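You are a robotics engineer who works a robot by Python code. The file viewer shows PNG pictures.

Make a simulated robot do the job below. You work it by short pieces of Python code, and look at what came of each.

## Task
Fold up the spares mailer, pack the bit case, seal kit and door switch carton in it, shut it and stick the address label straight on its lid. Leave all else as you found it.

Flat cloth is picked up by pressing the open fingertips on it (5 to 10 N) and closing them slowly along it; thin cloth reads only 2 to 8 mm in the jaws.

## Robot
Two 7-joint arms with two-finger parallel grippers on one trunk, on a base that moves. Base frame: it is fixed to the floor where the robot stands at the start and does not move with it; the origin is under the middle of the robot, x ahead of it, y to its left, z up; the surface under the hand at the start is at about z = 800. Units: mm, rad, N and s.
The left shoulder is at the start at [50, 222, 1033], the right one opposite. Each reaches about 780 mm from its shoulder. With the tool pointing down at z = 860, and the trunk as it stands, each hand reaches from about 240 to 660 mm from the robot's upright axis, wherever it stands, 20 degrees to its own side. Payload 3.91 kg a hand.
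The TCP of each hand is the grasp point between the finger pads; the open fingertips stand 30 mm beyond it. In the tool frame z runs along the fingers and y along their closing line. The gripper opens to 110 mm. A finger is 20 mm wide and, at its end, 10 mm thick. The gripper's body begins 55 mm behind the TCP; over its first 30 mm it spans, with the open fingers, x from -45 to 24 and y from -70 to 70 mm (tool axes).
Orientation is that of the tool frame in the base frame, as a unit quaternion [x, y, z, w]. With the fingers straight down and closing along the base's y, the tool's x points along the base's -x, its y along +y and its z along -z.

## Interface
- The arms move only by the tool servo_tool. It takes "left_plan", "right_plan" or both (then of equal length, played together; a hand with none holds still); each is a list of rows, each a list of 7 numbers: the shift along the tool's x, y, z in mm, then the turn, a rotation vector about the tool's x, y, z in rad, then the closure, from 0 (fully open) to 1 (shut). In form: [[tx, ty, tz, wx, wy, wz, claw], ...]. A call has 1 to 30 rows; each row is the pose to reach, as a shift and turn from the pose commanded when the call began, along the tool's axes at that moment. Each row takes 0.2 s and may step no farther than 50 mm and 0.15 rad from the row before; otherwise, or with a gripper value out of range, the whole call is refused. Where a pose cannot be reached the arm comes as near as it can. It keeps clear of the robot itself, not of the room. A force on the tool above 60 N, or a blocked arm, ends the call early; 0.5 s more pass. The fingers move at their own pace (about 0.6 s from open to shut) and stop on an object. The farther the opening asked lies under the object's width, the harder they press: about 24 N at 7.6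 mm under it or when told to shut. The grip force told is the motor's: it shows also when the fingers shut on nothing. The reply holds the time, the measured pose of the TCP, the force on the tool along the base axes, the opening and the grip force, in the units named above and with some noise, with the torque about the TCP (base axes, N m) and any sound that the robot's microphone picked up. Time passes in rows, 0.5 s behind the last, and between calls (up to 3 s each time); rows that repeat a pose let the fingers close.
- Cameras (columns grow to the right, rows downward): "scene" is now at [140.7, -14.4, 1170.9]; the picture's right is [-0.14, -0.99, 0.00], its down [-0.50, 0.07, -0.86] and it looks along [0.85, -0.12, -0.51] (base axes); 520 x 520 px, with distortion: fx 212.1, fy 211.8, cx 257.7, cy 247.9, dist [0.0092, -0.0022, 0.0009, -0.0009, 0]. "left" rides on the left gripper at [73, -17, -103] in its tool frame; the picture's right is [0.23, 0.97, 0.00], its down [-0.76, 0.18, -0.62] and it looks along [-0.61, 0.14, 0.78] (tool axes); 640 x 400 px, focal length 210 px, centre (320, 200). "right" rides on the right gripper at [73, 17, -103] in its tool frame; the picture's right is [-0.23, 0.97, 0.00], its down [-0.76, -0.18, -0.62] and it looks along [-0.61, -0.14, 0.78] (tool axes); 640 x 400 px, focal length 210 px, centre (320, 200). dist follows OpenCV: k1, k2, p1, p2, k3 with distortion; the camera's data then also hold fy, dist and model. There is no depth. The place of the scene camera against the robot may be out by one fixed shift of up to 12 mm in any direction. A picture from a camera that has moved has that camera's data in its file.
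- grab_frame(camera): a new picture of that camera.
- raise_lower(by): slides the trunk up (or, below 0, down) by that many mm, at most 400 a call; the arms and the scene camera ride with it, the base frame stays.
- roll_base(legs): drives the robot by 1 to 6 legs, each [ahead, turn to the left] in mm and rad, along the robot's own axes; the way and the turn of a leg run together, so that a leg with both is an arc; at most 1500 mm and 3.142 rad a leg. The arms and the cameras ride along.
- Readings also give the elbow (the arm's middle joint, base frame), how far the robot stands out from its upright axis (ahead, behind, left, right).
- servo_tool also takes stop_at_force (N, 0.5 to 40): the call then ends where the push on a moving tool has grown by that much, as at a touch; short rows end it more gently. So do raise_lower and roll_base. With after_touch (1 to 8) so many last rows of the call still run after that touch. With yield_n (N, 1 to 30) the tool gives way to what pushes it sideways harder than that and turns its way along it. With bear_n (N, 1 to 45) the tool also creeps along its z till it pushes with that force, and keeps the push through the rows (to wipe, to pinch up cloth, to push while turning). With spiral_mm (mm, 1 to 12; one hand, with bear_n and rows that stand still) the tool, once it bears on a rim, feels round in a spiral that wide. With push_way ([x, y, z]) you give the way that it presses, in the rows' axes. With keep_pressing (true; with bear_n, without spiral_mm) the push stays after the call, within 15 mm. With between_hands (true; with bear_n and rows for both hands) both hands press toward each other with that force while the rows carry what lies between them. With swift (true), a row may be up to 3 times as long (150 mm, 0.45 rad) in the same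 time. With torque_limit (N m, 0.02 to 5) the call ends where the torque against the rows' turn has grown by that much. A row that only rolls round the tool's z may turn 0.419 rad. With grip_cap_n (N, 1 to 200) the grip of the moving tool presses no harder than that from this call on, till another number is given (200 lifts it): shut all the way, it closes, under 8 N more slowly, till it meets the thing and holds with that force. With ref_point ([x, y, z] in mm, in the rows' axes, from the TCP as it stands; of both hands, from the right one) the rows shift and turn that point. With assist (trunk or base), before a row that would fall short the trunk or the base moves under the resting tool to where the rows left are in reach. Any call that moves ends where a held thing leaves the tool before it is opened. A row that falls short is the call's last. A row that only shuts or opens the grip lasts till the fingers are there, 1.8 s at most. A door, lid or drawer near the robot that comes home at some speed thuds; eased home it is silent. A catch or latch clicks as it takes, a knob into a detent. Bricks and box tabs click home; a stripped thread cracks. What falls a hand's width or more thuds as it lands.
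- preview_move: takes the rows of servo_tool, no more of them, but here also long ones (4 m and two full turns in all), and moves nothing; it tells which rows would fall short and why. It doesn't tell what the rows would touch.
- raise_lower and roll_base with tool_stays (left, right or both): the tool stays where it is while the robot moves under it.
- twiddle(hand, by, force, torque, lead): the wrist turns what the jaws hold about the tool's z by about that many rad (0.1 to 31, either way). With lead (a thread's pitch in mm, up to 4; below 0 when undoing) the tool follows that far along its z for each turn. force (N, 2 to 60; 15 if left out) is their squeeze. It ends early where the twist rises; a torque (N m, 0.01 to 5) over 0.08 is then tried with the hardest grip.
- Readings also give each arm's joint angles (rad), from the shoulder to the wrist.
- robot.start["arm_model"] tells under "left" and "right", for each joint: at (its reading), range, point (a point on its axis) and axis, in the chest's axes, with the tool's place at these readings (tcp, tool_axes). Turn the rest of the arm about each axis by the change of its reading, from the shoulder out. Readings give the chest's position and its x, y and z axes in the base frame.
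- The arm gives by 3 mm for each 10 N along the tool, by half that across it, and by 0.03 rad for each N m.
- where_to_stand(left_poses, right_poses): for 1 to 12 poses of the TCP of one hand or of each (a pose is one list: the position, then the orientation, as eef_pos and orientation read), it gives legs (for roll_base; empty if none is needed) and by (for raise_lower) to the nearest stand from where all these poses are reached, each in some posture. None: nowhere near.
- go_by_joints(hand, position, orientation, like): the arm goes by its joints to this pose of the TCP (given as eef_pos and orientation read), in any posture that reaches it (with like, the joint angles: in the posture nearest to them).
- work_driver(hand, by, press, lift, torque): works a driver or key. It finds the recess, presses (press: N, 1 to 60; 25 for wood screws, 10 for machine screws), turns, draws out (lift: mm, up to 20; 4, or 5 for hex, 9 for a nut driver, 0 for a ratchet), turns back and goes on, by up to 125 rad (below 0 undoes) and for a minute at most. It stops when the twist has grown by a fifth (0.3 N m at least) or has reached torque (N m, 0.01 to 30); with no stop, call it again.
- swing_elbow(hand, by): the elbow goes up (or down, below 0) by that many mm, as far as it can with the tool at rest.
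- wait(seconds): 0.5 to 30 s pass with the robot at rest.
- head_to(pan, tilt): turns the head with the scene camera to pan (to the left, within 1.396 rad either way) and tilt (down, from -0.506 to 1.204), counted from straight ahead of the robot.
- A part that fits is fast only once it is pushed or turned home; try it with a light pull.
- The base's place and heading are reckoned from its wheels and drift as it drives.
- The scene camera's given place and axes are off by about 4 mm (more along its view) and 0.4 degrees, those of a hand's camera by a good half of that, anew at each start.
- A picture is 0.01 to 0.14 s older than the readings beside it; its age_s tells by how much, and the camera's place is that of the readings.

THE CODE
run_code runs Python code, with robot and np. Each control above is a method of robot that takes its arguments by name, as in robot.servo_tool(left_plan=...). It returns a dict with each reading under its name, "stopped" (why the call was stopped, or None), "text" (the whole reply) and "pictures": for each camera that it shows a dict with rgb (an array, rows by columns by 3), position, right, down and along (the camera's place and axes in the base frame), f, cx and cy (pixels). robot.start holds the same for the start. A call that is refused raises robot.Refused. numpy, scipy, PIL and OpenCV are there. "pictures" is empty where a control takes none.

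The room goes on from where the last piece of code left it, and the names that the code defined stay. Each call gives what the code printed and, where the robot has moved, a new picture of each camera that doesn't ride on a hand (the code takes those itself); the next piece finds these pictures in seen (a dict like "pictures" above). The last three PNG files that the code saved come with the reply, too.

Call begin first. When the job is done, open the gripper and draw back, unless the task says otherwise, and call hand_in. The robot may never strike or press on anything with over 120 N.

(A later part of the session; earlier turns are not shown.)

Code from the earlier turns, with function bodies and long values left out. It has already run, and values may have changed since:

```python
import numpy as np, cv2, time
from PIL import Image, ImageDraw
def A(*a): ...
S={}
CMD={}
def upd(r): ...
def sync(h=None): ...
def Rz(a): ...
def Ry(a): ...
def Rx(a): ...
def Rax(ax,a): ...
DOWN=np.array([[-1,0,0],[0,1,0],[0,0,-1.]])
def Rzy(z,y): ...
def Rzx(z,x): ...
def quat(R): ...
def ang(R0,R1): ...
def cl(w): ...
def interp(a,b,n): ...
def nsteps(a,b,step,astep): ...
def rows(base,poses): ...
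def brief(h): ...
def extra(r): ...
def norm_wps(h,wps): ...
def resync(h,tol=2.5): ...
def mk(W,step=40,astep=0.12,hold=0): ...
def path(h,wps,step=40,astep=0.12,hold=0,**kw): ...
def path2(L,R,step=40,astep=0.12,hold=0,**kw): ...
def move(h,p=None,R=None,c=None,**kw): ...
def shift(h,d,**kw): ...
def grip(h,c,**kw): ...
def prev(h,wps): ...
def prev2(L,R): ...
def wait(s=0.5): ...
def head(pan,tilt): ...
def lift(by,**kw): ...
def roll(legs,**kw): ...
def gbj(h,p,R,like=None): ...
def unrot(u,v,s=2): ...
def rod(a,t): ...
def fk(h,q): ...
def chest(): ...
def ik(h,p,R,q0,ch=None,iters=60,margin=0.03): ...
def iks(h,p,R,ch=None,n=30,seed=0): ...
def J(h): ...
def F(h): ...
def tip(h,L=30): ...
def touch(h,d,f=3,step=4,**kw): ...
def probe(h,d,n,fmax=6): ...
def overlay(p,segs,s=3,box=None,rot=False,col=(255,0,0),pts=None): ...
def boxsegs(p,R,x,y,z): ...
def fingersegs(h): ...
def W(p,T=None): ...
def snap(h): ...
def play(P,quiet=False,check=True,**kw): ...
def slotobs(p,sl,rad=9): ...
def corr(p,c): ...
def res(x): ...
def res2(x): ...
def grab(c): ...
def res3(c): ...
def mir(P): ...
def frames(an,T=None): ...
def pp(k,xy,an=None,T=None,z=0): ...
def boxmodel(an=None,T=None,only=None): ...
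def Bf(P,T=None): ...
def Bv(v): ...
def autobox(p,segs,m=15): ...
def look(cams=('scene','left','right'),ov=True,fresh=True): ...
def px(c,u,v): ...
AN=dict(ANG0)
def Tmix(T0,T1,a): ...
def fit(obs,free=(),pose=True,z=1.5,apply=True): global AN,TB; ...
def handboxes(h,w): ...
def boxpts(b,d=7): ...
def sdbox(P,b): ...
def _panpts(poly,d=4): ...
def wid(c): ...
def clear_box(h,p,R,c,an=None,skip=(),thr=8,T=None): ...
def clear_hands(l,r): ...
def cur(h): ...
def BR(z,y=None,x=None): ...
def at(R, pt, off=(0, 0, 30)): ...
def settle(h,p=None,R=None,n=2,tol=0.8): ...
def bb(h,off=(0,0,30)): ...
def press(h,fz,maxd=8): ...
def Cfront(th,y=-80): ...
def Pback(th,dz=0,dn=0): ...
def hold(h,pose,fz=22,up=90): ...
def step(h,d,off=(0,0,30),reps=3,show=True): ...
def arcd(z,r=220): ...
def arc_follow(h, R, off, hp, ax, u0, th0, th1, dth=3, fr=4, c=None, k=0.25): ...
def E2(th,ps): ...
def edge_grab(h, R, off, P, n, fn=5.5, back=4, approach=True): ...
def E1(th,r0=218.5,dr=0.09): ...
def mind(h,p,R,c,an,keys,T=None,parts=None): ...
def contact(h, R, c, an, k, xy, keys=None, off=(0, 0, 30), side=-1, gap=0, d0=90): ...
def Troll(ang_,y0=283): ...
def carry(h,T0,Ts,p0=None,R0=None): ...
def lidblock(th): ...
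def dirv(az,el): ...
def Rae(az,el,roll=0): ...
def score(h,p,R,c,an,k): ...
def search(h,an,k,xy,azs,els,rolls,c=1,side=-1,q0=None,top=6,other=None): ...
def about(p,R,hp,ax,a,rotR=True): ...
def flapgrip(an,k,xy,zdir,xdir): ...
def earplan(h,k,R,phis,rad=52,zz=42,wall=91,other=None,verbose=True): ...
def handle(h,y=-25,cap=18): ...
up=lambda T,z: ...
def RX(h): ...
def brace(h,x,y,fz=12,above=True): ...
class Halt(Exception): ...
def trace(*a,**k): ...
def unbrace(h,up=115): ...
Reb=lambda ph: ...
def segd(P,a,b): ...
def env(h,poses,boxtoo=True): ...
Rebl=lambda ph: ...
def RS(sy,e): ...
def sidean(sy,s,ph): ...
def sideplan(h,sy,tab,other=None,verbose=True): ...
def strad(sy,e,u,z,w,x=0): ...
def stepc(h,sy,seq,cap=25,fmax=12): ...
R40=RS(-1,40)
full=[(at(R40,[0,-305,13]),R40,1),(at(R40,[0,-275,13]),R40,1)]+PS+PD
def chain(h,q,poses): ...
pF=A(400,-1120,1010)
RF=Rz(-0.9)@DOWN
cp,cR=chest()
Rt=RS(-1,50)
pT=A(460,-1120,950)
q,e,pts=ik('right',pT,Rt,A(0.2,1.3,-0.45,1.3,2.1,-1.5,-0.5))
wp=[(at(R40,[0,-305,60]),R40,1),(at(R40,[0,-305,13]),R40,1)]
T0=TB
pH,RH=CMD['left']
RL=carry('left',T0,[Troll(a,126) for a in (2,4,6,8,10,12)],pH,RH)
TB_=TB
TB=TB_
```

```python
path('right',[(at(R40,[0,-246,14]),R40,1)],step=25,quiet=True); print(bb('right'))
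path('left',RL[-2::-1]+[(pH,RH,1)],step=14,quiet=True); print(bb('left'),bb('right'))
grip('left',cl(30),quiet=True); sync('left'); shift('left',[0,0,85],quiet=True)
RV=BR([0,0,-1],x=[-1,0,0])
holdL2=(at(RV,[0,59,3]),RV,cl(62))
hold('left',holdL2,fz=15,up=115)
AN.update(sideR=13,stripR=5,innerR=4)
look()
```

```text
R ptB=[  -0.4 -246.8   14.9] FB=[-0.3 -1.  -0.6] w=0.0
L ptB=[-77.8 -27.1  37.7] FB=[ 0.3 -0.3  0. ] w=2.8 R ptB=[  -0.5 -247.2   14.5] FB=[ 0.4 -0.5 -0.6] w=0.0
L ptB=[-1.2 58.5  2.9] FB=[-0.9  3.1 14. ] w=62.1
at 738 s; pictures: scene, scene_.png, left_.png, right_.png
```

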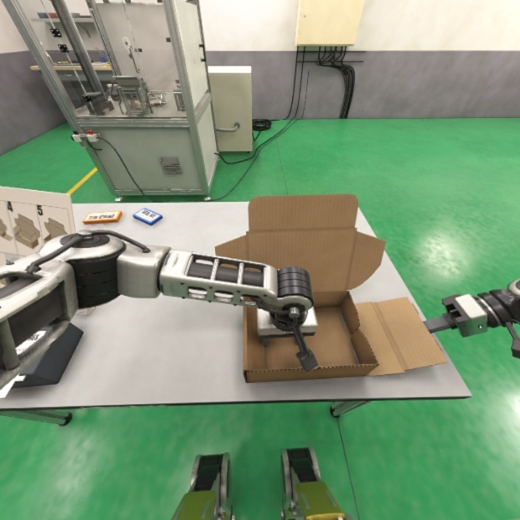

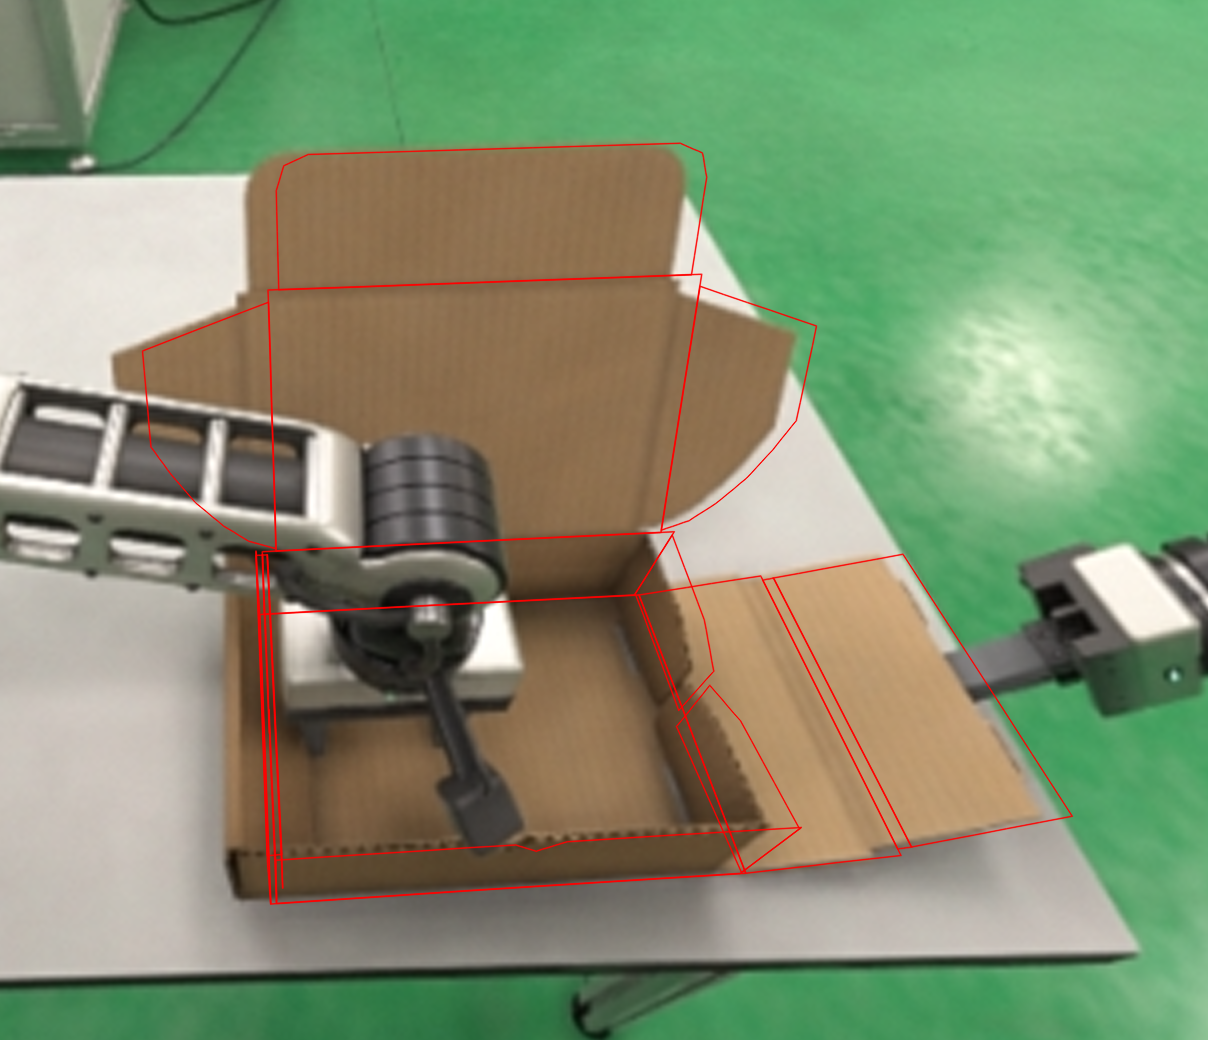

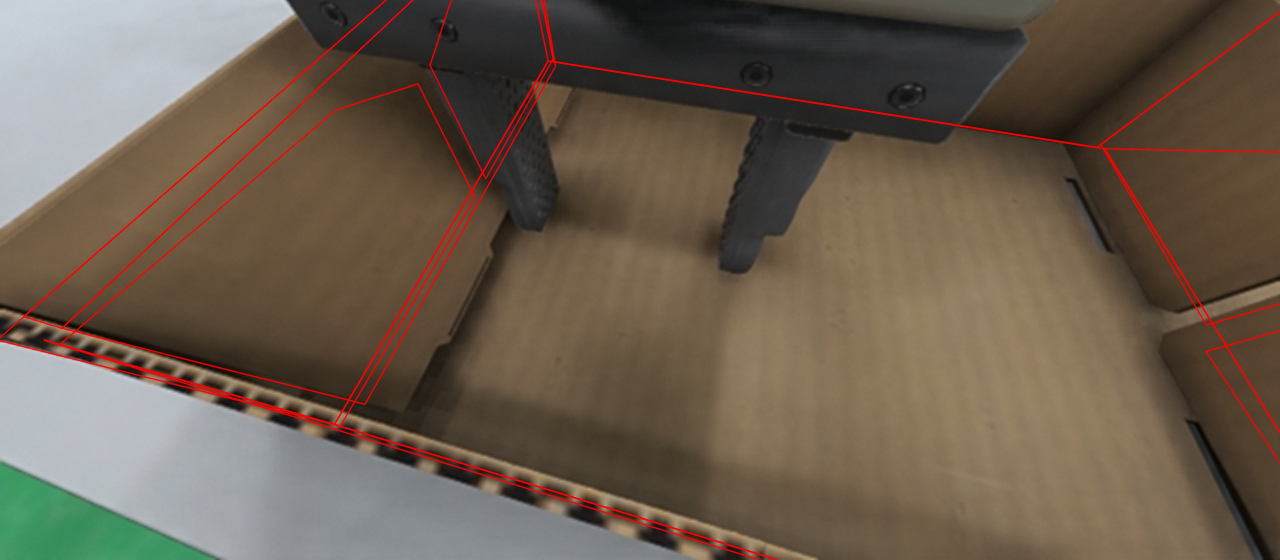

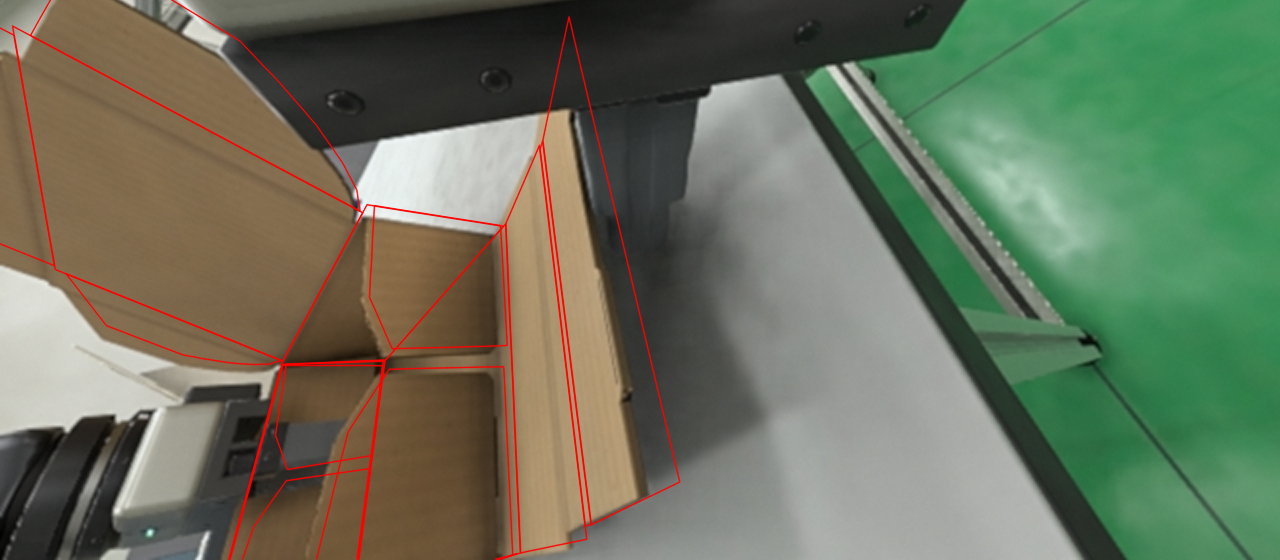

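```python
obs=[('left',1091,215,'base',(42,-118.5)),('left',1192,421,'base',(-25.5,-118.5)),('scene',627,647,'base',(42,-118.5)),('scene',678,792,'base',(-42,-118.5)),
('scene',236,896,'base',(-80,125.5,0)),('scene',767,826,'front',(-155,-121.5)),('scene',871,852,'sideR',(-80,-201)),('scene',1038,818,'innerR',(-74,-281.5)),('scene',880,555,'innerR',(74,-281.5)),
('right',648,495,'innerR',(-74,-281.5)),('right',571,547,'sideR',(-80,-201)),('right',500,236,'base',(80,-124.5))]
fit(obs,free=('sideR','innerR','front'))
look(('right','left'),fresh=False)
```

```text
pose [ 505.3 -729.3] -0.59 {'sideR': np.float64(11.2), 'innerR': np.float64(5.3), 'front': np.float64(91.2)} res [2.1 2.5 1.2 0.9 1.8 0.3 2.5 1.1 1.8 1.  2.  4.8]
at 738 s; pictures: right_.png, left_.png
```

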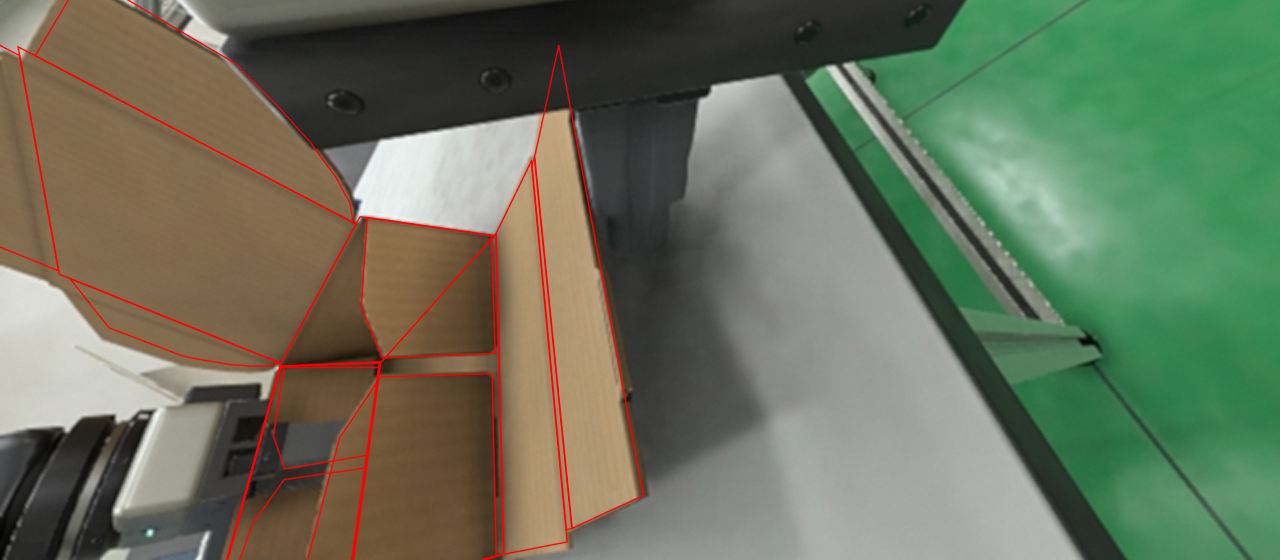

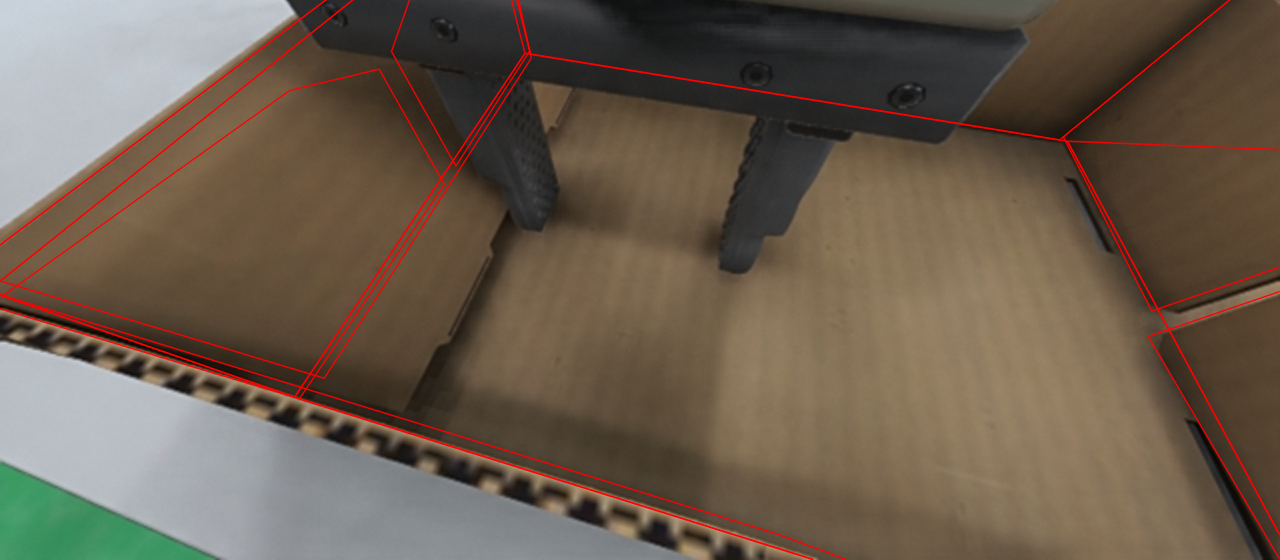

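```python
AN['front']=90.5; AN['back']=90.5
AN.update(sideL=88,stripL=85,innerL=65)
TABR=[(15,11,40,0,36),(24,14,40,0,36),(33,19,40,0,36),(43,22,40,0,36),(53,22,40,0,36),(63,22,40,0,36),(72,22,42,10,36),(81,22,44,22,36),(90,22,46,34,36),(90,36,50,44,36),(90,52,55,44,36),(90,68,60,44,36),(90,84,66,44,36)]
PS,ANS=sideplan('right',-1,TABR,verbose=False)
print(prev('right',PS),clear_hands(cur('left'),PS[-1]))
try:
    trace('right',PS[:9],reps=0,fmax=7); trace('right',PS[9:],reps=1,fmax=9)
except Halt as e: print('halt',e)
AN.update(ANS[12]); look(('scene','right'))
```

```text
every row is in reach (52.0, 'body/tip+')
R ptB=[   0.3 -250.6   16.1] FB=[-0.4 -2.5  0.2] w=0.0 | o [-1.1  2.9 14.8] 
R ptB=[  -2.3 -240.8   43.1] FB=[ 0.  -0.3 -1.1] w=0.0 | o [-0.8  3.2 14.5] 
R ptB=[  -2.1 -225.6   69.7] FB=[ 0.4 -0.9 -1. ] w=0.0 | o [-0.2  4.  14.2] 
R ptB=[  -0.5 -210.3   85.1] FB=[-0.9 -0.9 -1.7] w=0.0 | o [ 0.1  3.1 13.8] 
R ptB=[   0.7 -193.3   99.3] FB=[-1.2 -1.  -0.9] w=0.0 | o [-0.3  3.6 13.8] 
R ptB=[   0.5 -172.2  109. ] FB=[-0.2 -0.1 -0.7] w=0.0 | o [-0.8  3.8 14.4] 
R ptB=[  -0.  -158.8  110. ] FB=[ 0.6 -1.8  0.3] w=10.4 | o [-0.9  3.3 13.9] 
R ptB=[   1.4 -143.   110.1] FB=[-0.1 -0.8 -0.1] w=21.7 | o [ 0.3  3.  12.9] 
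R ptB=[   4.  -128.6  105.3] FB=[-1.5 -0.9  1.6] w=33.9 | o [ 0.3  2.5 14.6] 
R ptB=[   2.2 -124.9   99.5] FB=[ 0.4 -1.2  1.9] w=44.0 | o [ 0.1  3.9 13.8] 
R ptB=[   2.5 -117.5   92.7] FB=[ 0.2 -3.3  1.3] w=43.8 | o [ 0.4  3.4 14.3] 
R ptB=[   1.9 -111.9   86.9] FB=[ 0.8 -0.9  2.1] w=44.0 | o [ 0.5  1.6 13.7] 
R ptB=[   0.7 -107.8   78.6] FB=[ 0.2 -0.1  3.2] w=44.1 | o [ 0.7  2.9 13.2]
at 748 s; pictures: scene, scene_.png, right_.png
```

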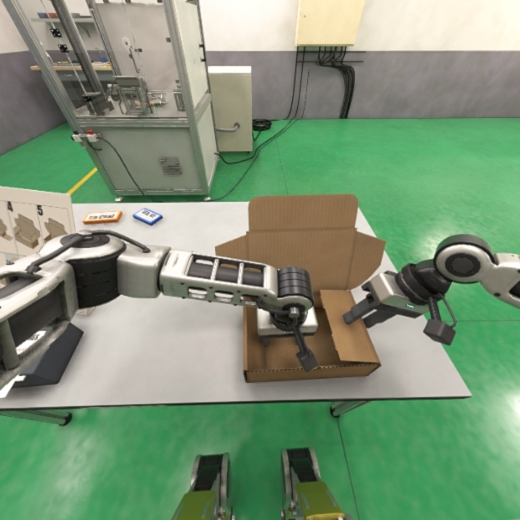

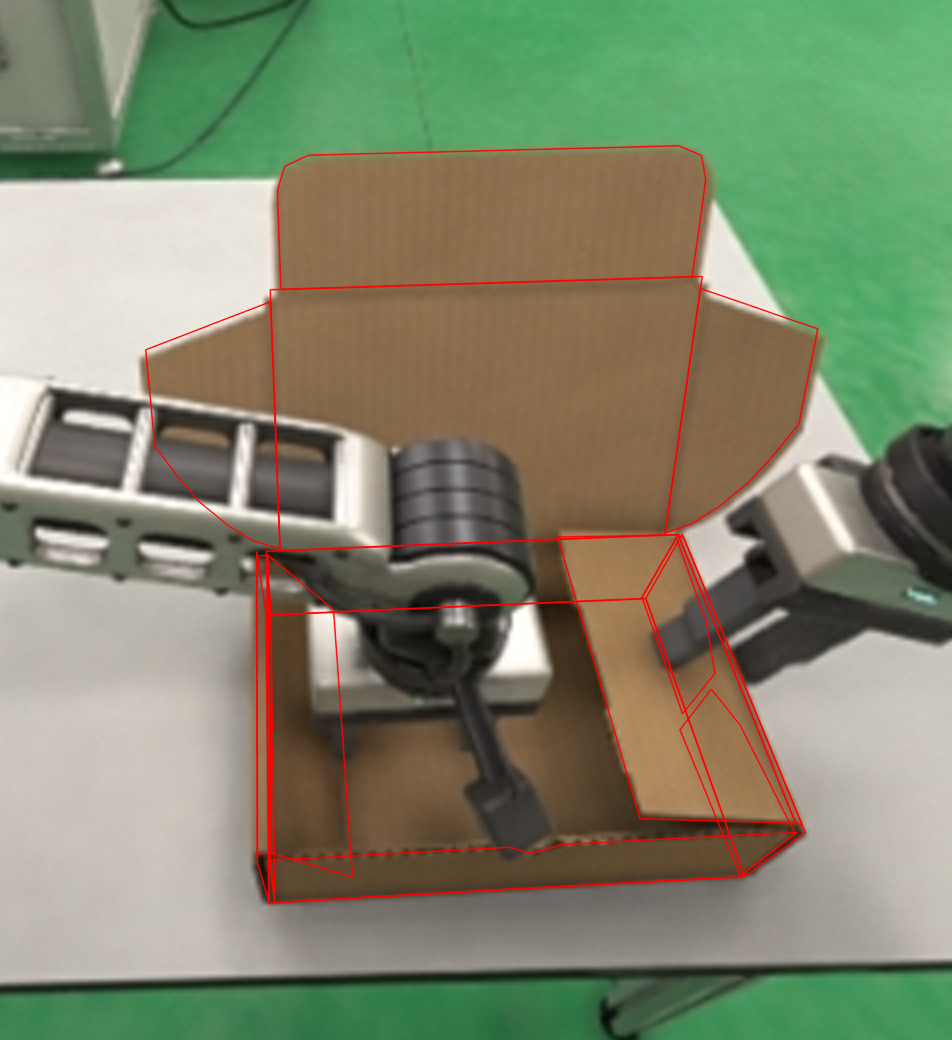

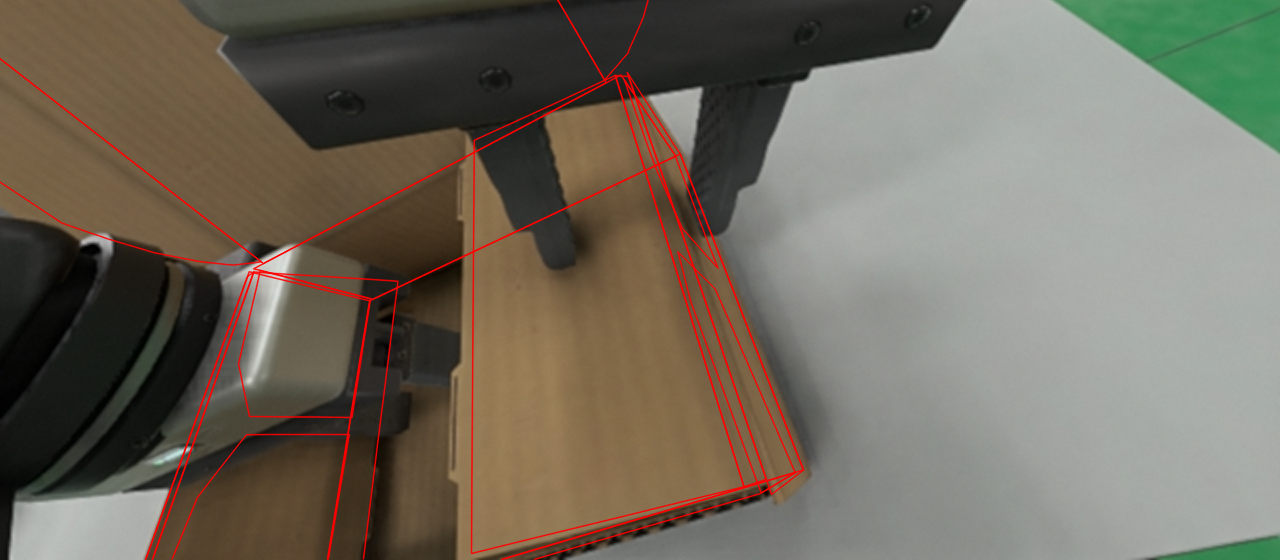

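```python
PD=[strad(-1,*a) for a in [(71,129,66,44),(76,129,60,44),(80,129,54,44),(82,128.5,47,44),(83,128,39,44),(84,128,30,41),(85,128,22,36),(86,128,18,31)]]
print([clear_hands(cur('left'),p) for p in PD[-5:]],prev('right',PD))
try:
    trace('right',PD,reps=1,fmax=10)
    AN.update(sidean(-1,90,160))
except Halt as e: print('halt',e)
look(('left','right'),ov=False)
```

```text
[(22.5, 'body/body'), (17.5, 'body/body'), (17.5, 'body/body'), (18.2, 'body/body'), (19.1, 'body/body')] every row is in reach
R ptB=[   1.1 -109.4   76.4] FB=[-1.1 -0.6  3.2] w=44.1 | o [ 0.2  2.1 13. ] 
R ptB=[   2.4 -108.1   67.4] FB=[-1.8 -1.   2.9] w=44.1 | o [-0.   2.3 13.4] 
R ptB=[   0.4 -106.7   58.9] FB=[-1.   0.8  1.9] w=44.2 | o [ 0.9  3.  13.5] 
R ptB=[   2.6 -106.9   53.3] FB=[0.1 1.1 2.3] w=44.2 | o [ 0.1  2.4 13. ] 
R ptB=[   2.1 -105.9   43.5] FB=[0.4 2.  2.8] w=44.4 | o [-1.2  2.  14.1] 
R ptB=[   2.  -107.1   33.6] FB=[-1.  -2.4  2.2] w=39.6 | o [ 0.3  4.1 14.4] 
R ptB=[   1.8 -110.    25.3] FB=[-0.1  0.5  2.7] w=35.1 | o [-0.3  1.9 14.4] 
R ptB=[   1.4 -111.9   22.5] FB=[ 1.3 -0.6  2.3] w=31.1 | o [-0.   2.6 14.3]
at 753 s; pictures: scene, left_.png, right_.png
```

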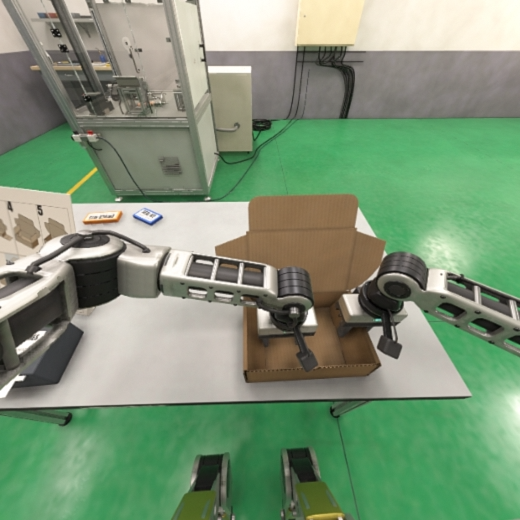

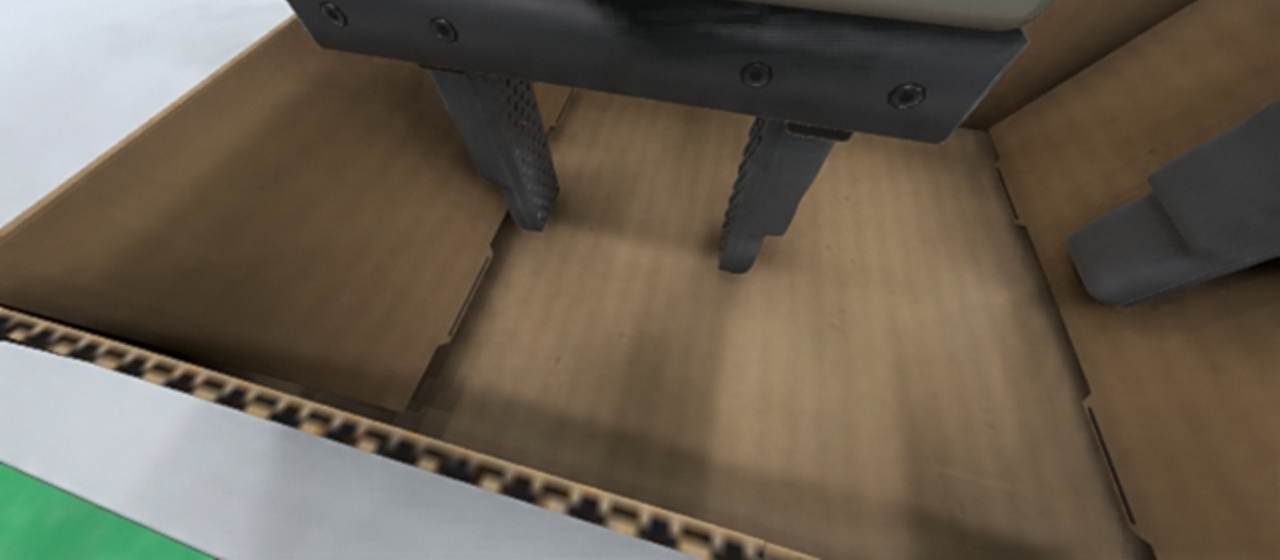

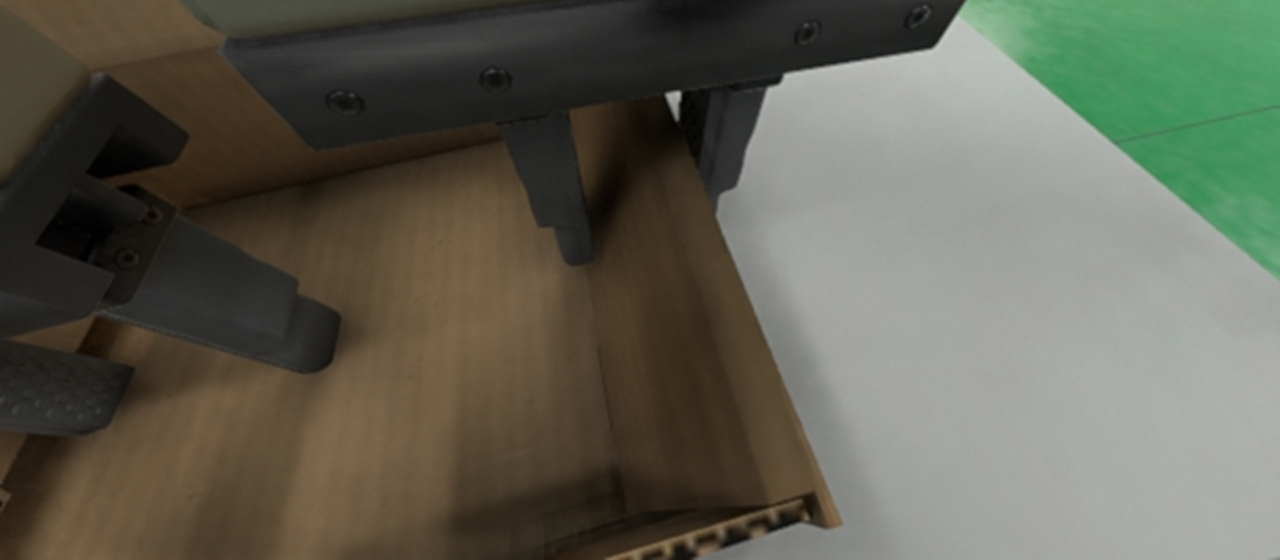

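```python
LOGP=[]
def snd(r): return [l for l in r['text'].split('\n') if not l.startswith(('left_','right_','t:','chest','trunk','robot','stands','head','left joints','right joints','stops so far'))]
def closein(h,sy,ws,u=127.5,z=20,cap=30,fz=0.0,e=90):
    for w in ws:
        p,R,c=strad(sy,e,u,z,max(w,9.5))
        r=play({h:[(p,R,cl(w))]*3},quiet=True,check=False,grip_cap_n=cap)
        f=F(h)@TB[1]; z+=np.clip((f[2]-fz)*0.3,-1.5,1.5)
        print(w,bb(h),'g',S[h+'_finger_force'],snd(r))
        LOGP.append((w,grab('left'),grab('right')))
        if r['stopped'] or np.linalg.norm(f)>14: print('stop'); break
    return z
z_=closein('right',-1,[27,23,19,15,12,9,5])
def sheet(items,cam,box,s,name,cols=4):
    ims=[Image.fromarray(it[1 if cam=='left' else 2]['rgb']).rotate(180).crop(box) for it in items]
    w,h=int(ims[0].width*s),int(ims[0].height*s); rows_=(len(ims)+cols-1)//cols
    im=Image.new('RGB',(w*cols,h*rows_))
    for i,x in enumerate(ims): im.paste(x.resize((w,h),Image.BICUBIC),((i%cols)*w,(i//cols)*h))
    a=np.array(im).astype(float); a=np.clip(a*(200/np.percentile(a,97)),0,255); Image.fromarray(a.astype(np.uint8)).save(name)
sheet(LOGP,'left',(530,300,630,400),4,'a.png'); sheet(LOGP,'right',(330,310,430,400),4,'b.png')
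```

```text
27 R ptB=[   1.3 -113.3   21.1] FB=[-0.4  1.  -0.9] w=28.1 g 4.8 []
23 R ptB=[   1.6 -115.6   22.5] FB=[-1.6  0.3 -0.1] w=26.4 g 10.2 []
19 R ptB=[   2.  -115.2   20.8] FB=[-0.   2.9  1.4] w=23.8 g 14.2 []
15 R ptB=[   2.4 -117.3   22.6] FB=[ 0.7  3.9 -0.1] w=21.0 g 18.3 []
12 R ptB=[   2.7 -119.7   22.9] FB=[0.  5.3 2.7] w=18.3 g 20.5 []
9 R ptB=[   0.7 -121.5   24.5] FB=[-0.7  5.6  3. ] w=16.1 g 16.1 []
5 R ptB=[   0.7 -121.6   24.5] FB=[0.  6.8 0.1] w=16.0 g 15.6 []
at 759 s; pictures: scene, a.png, b.png
```

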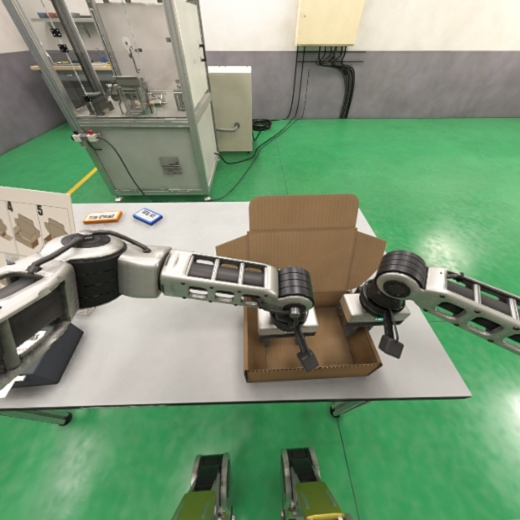

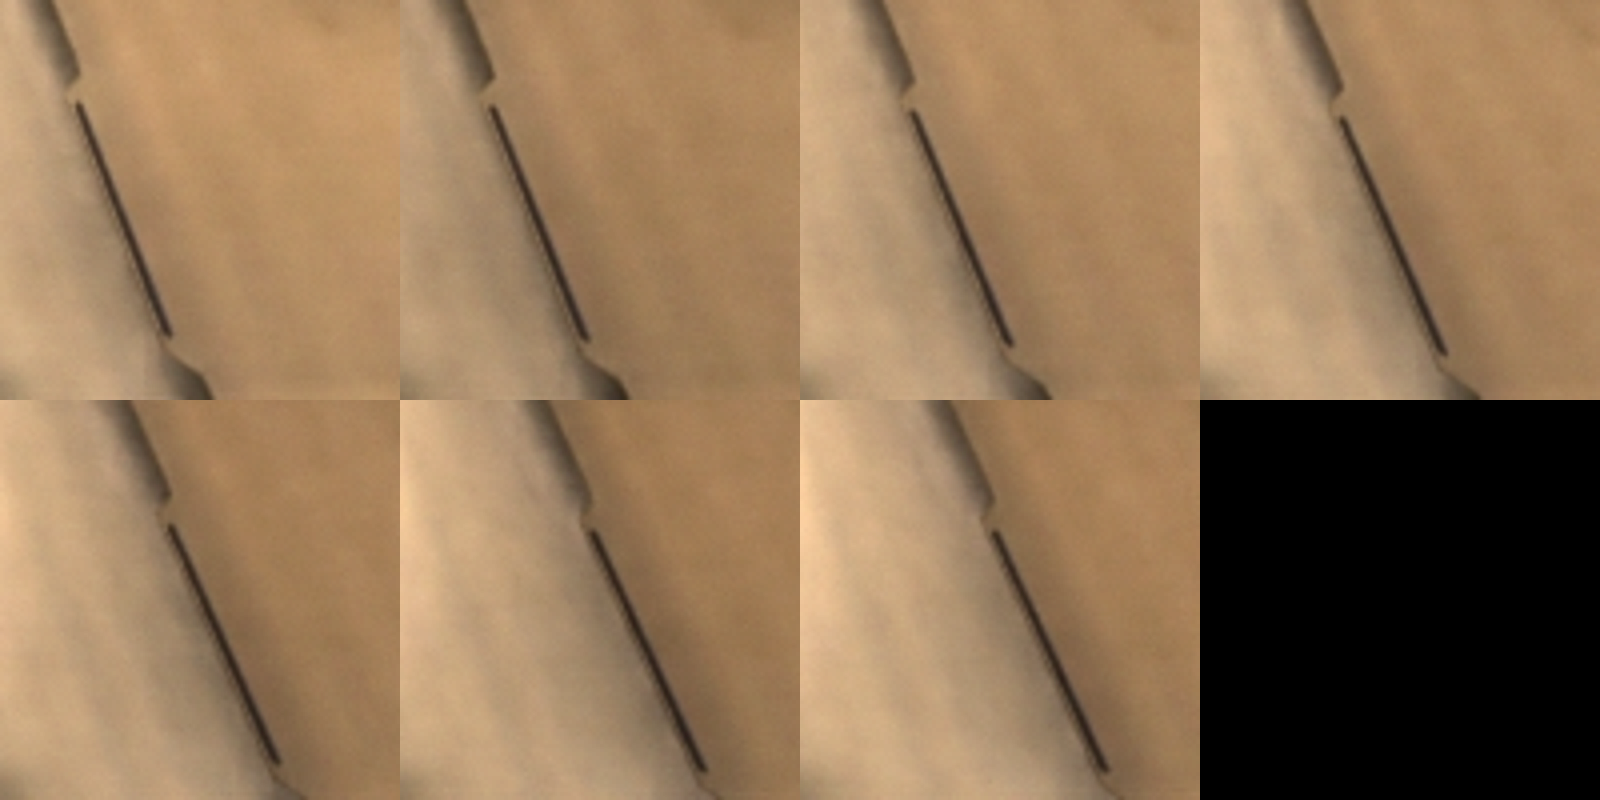

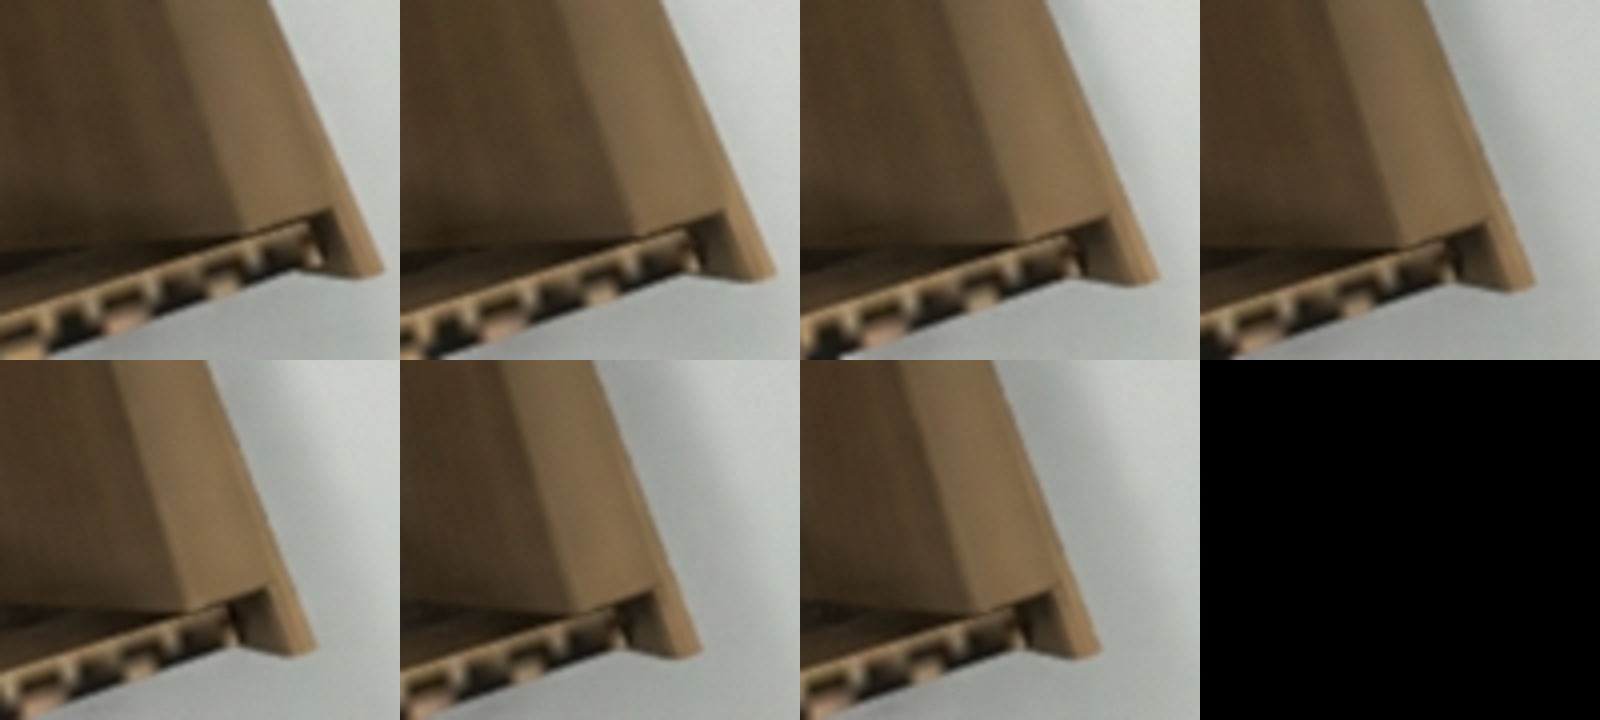

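```python
LOGP=LOGP[-1:]
h='right'
for i in range(3):
    p,R=CMD[h]; r=play({h:[(p,R,1)]*3},quiet=True,check=False)
    print(bb(h),'g',S[h+'_finger_force'],snd(r)); LOGP.append((0,grab('left'),grab('right')))
sheet(LOGP,'left',(560,310,660,400),4,'a.png'); sheet(LOGP,'right',(310,310,410,400),4,'b.png')
```

```text
R ptB=[   0.7 -121.6   24.5] FB=[-0.7  6.7  0.2] w=15.8 g 14.9 []
R ptB=[   0.7 -121.7   24.5] FB=[0.2 5.8 0. ] w=15.7 g 15.3 []
R ptB=[   0.7 -121.9   24.5] FB=[-0.3  5.6  0. ] w=15.7 g 15.0 []
at 761 s; pictures: scene, a.png, b.png
```

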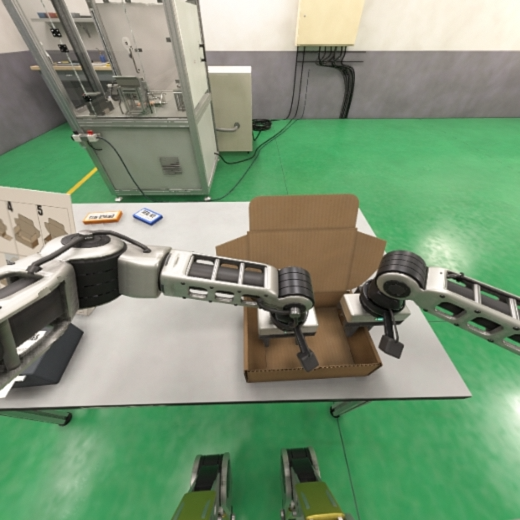

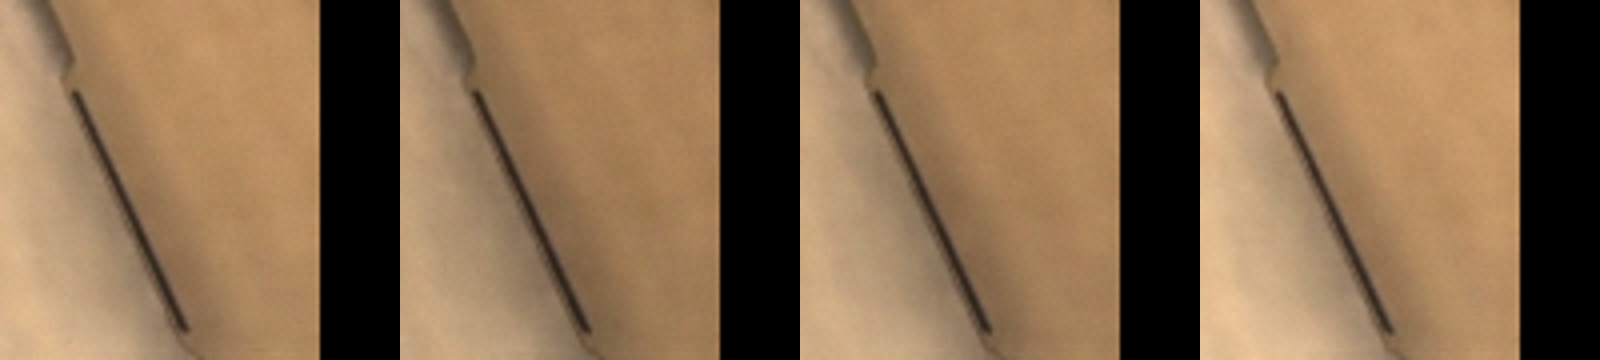

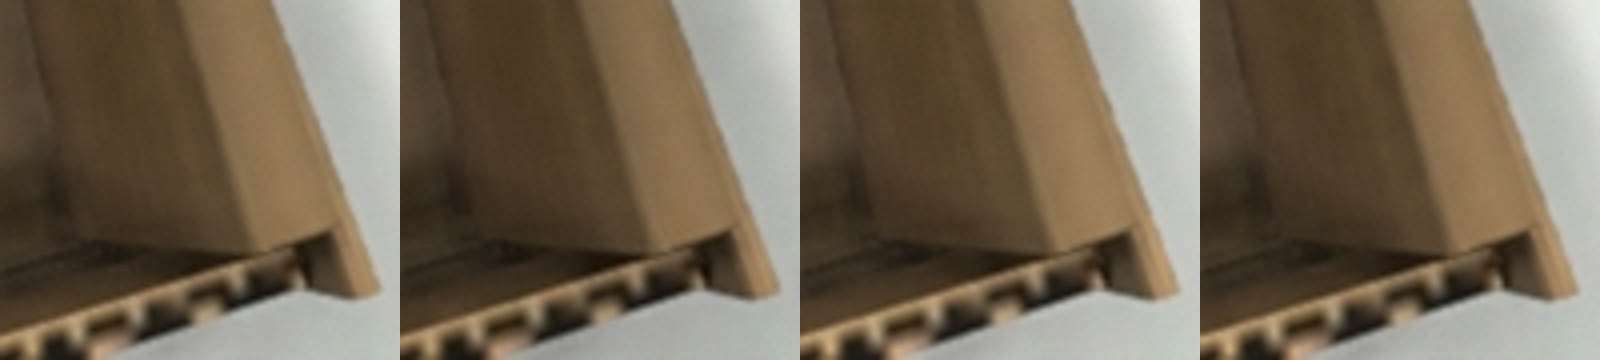

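```python
LOGP=LOGP[-1:]
for i,c in enumerate((cl(8),1,1)):
    p,R=CMD[h]; r=play({h:[(p,R,c)]*3},quiet=True,check=False,grip_cap_n=200)
    print(bb(h),'g',S[h+'_finger_force'],snd(r)); LOGP.append((0,grab('left'),grab('right')))
sheet(LOGP,'left',(550,310,640,400),4.4,'a.png'); sheet(LOGP,'right',(310,310,410,400),4,'b.png')
```

```text
R ptB=[   1.7 -124.5   23.9] FB=[-1.  -3.8  1.9] w=9.9 g 7.0 []
R ptB=[   1.7 -124.8   23.8] FB=[-1.1 -5.2  2.7] w=8.9 g 24.0 []
R ptB=[   1.7 -124.8   23.8] FB=[-0.2 -5.6  1.8] w=8.9 g 23.9 []
at 764 s; pictures: scene, a.png, b.png
```

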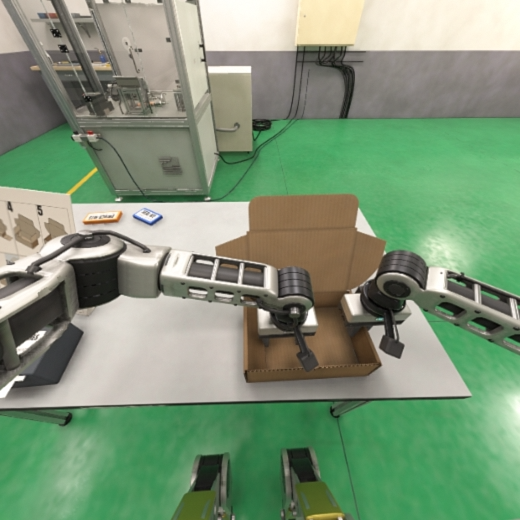

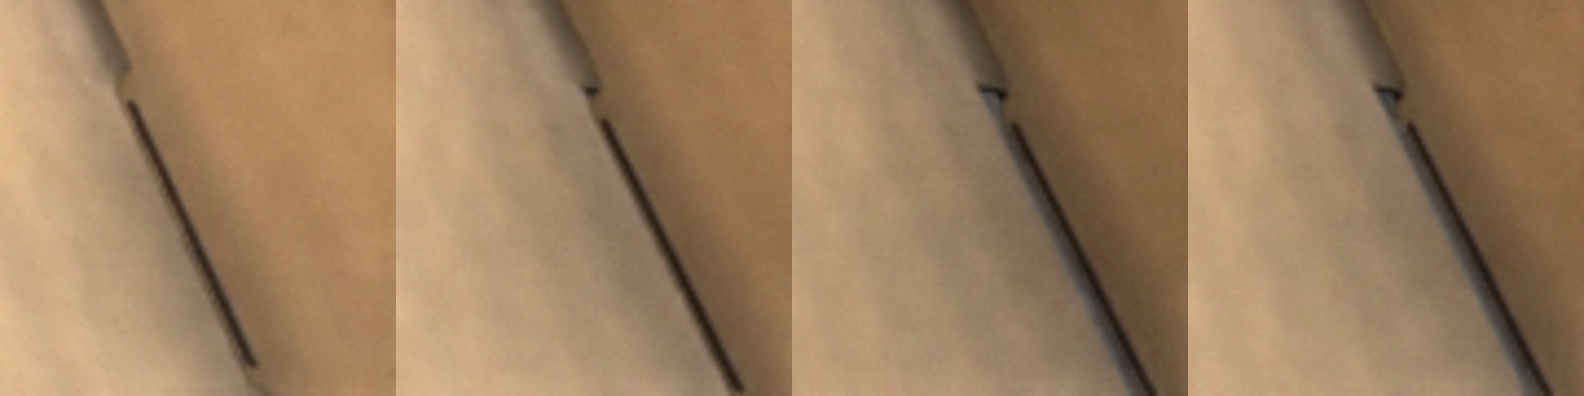

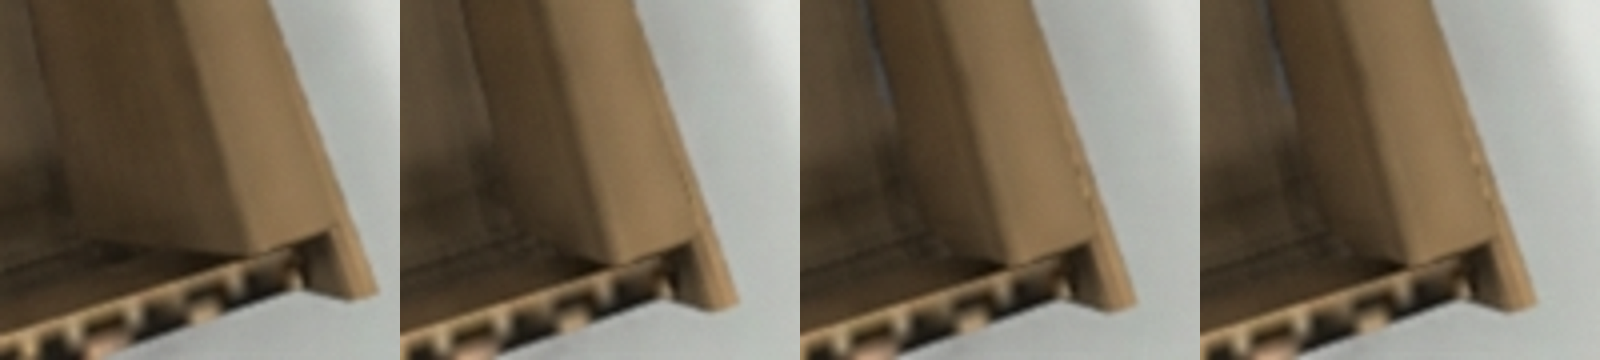

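```python
def tabpos(p,box=(560,320,640,399)):
    a=np.array(Image.fromarray(p['rgb']).rotate(180)).astype(float).mean(2)
    return a
LOGP=LOGP[-1:]
p,R=CMD[h]; p=p+Bv([0,-2,0])
r=play({h:[(p,R,1)]*3},quiet=True,check=False); print(bb(h),'g',S[h+'_finger_force'],snd(r)); LOGP.append((0,grab('left'),grab('right')))
for w in (9.0,12.2,16):
    r=play({h:[(p,R,cl(w))]*4},quiet=True,check=False)
    print(w,bb(h),'g',S[h+'_finger_force'],snd(r)); LOGP.append((w,grab('left'),grab('right')))
sheet(LOGP,'left',(580,320,620,360),8,'a.png',cols=5); sheet(LOGP,'right',(330,340,400,400),4.5,'b.png',cols=5)
```

```text
R ptB=[   1.7 -125.    23.8] FB=[-2.4  5.2  1.6] w=8.9 g 24.0 []
9.0 R ptB=[   1.8 -125.    24.2] FB=[-1.3 -0.3 -0.9] w=9.2 g 2.6 []
12.2 R ptB=[   1.5 -125.    23.5] FB=[ 0.  -0.3  0. ] w=12.2 g 0.1 []
16 R ptB=[   2.2 -125.    23.8] FB=[ 0.8 -0.3 -0.9] w=16.5 g 0.1 []
at 768 s; pictures: scene, a.png, b.png
```

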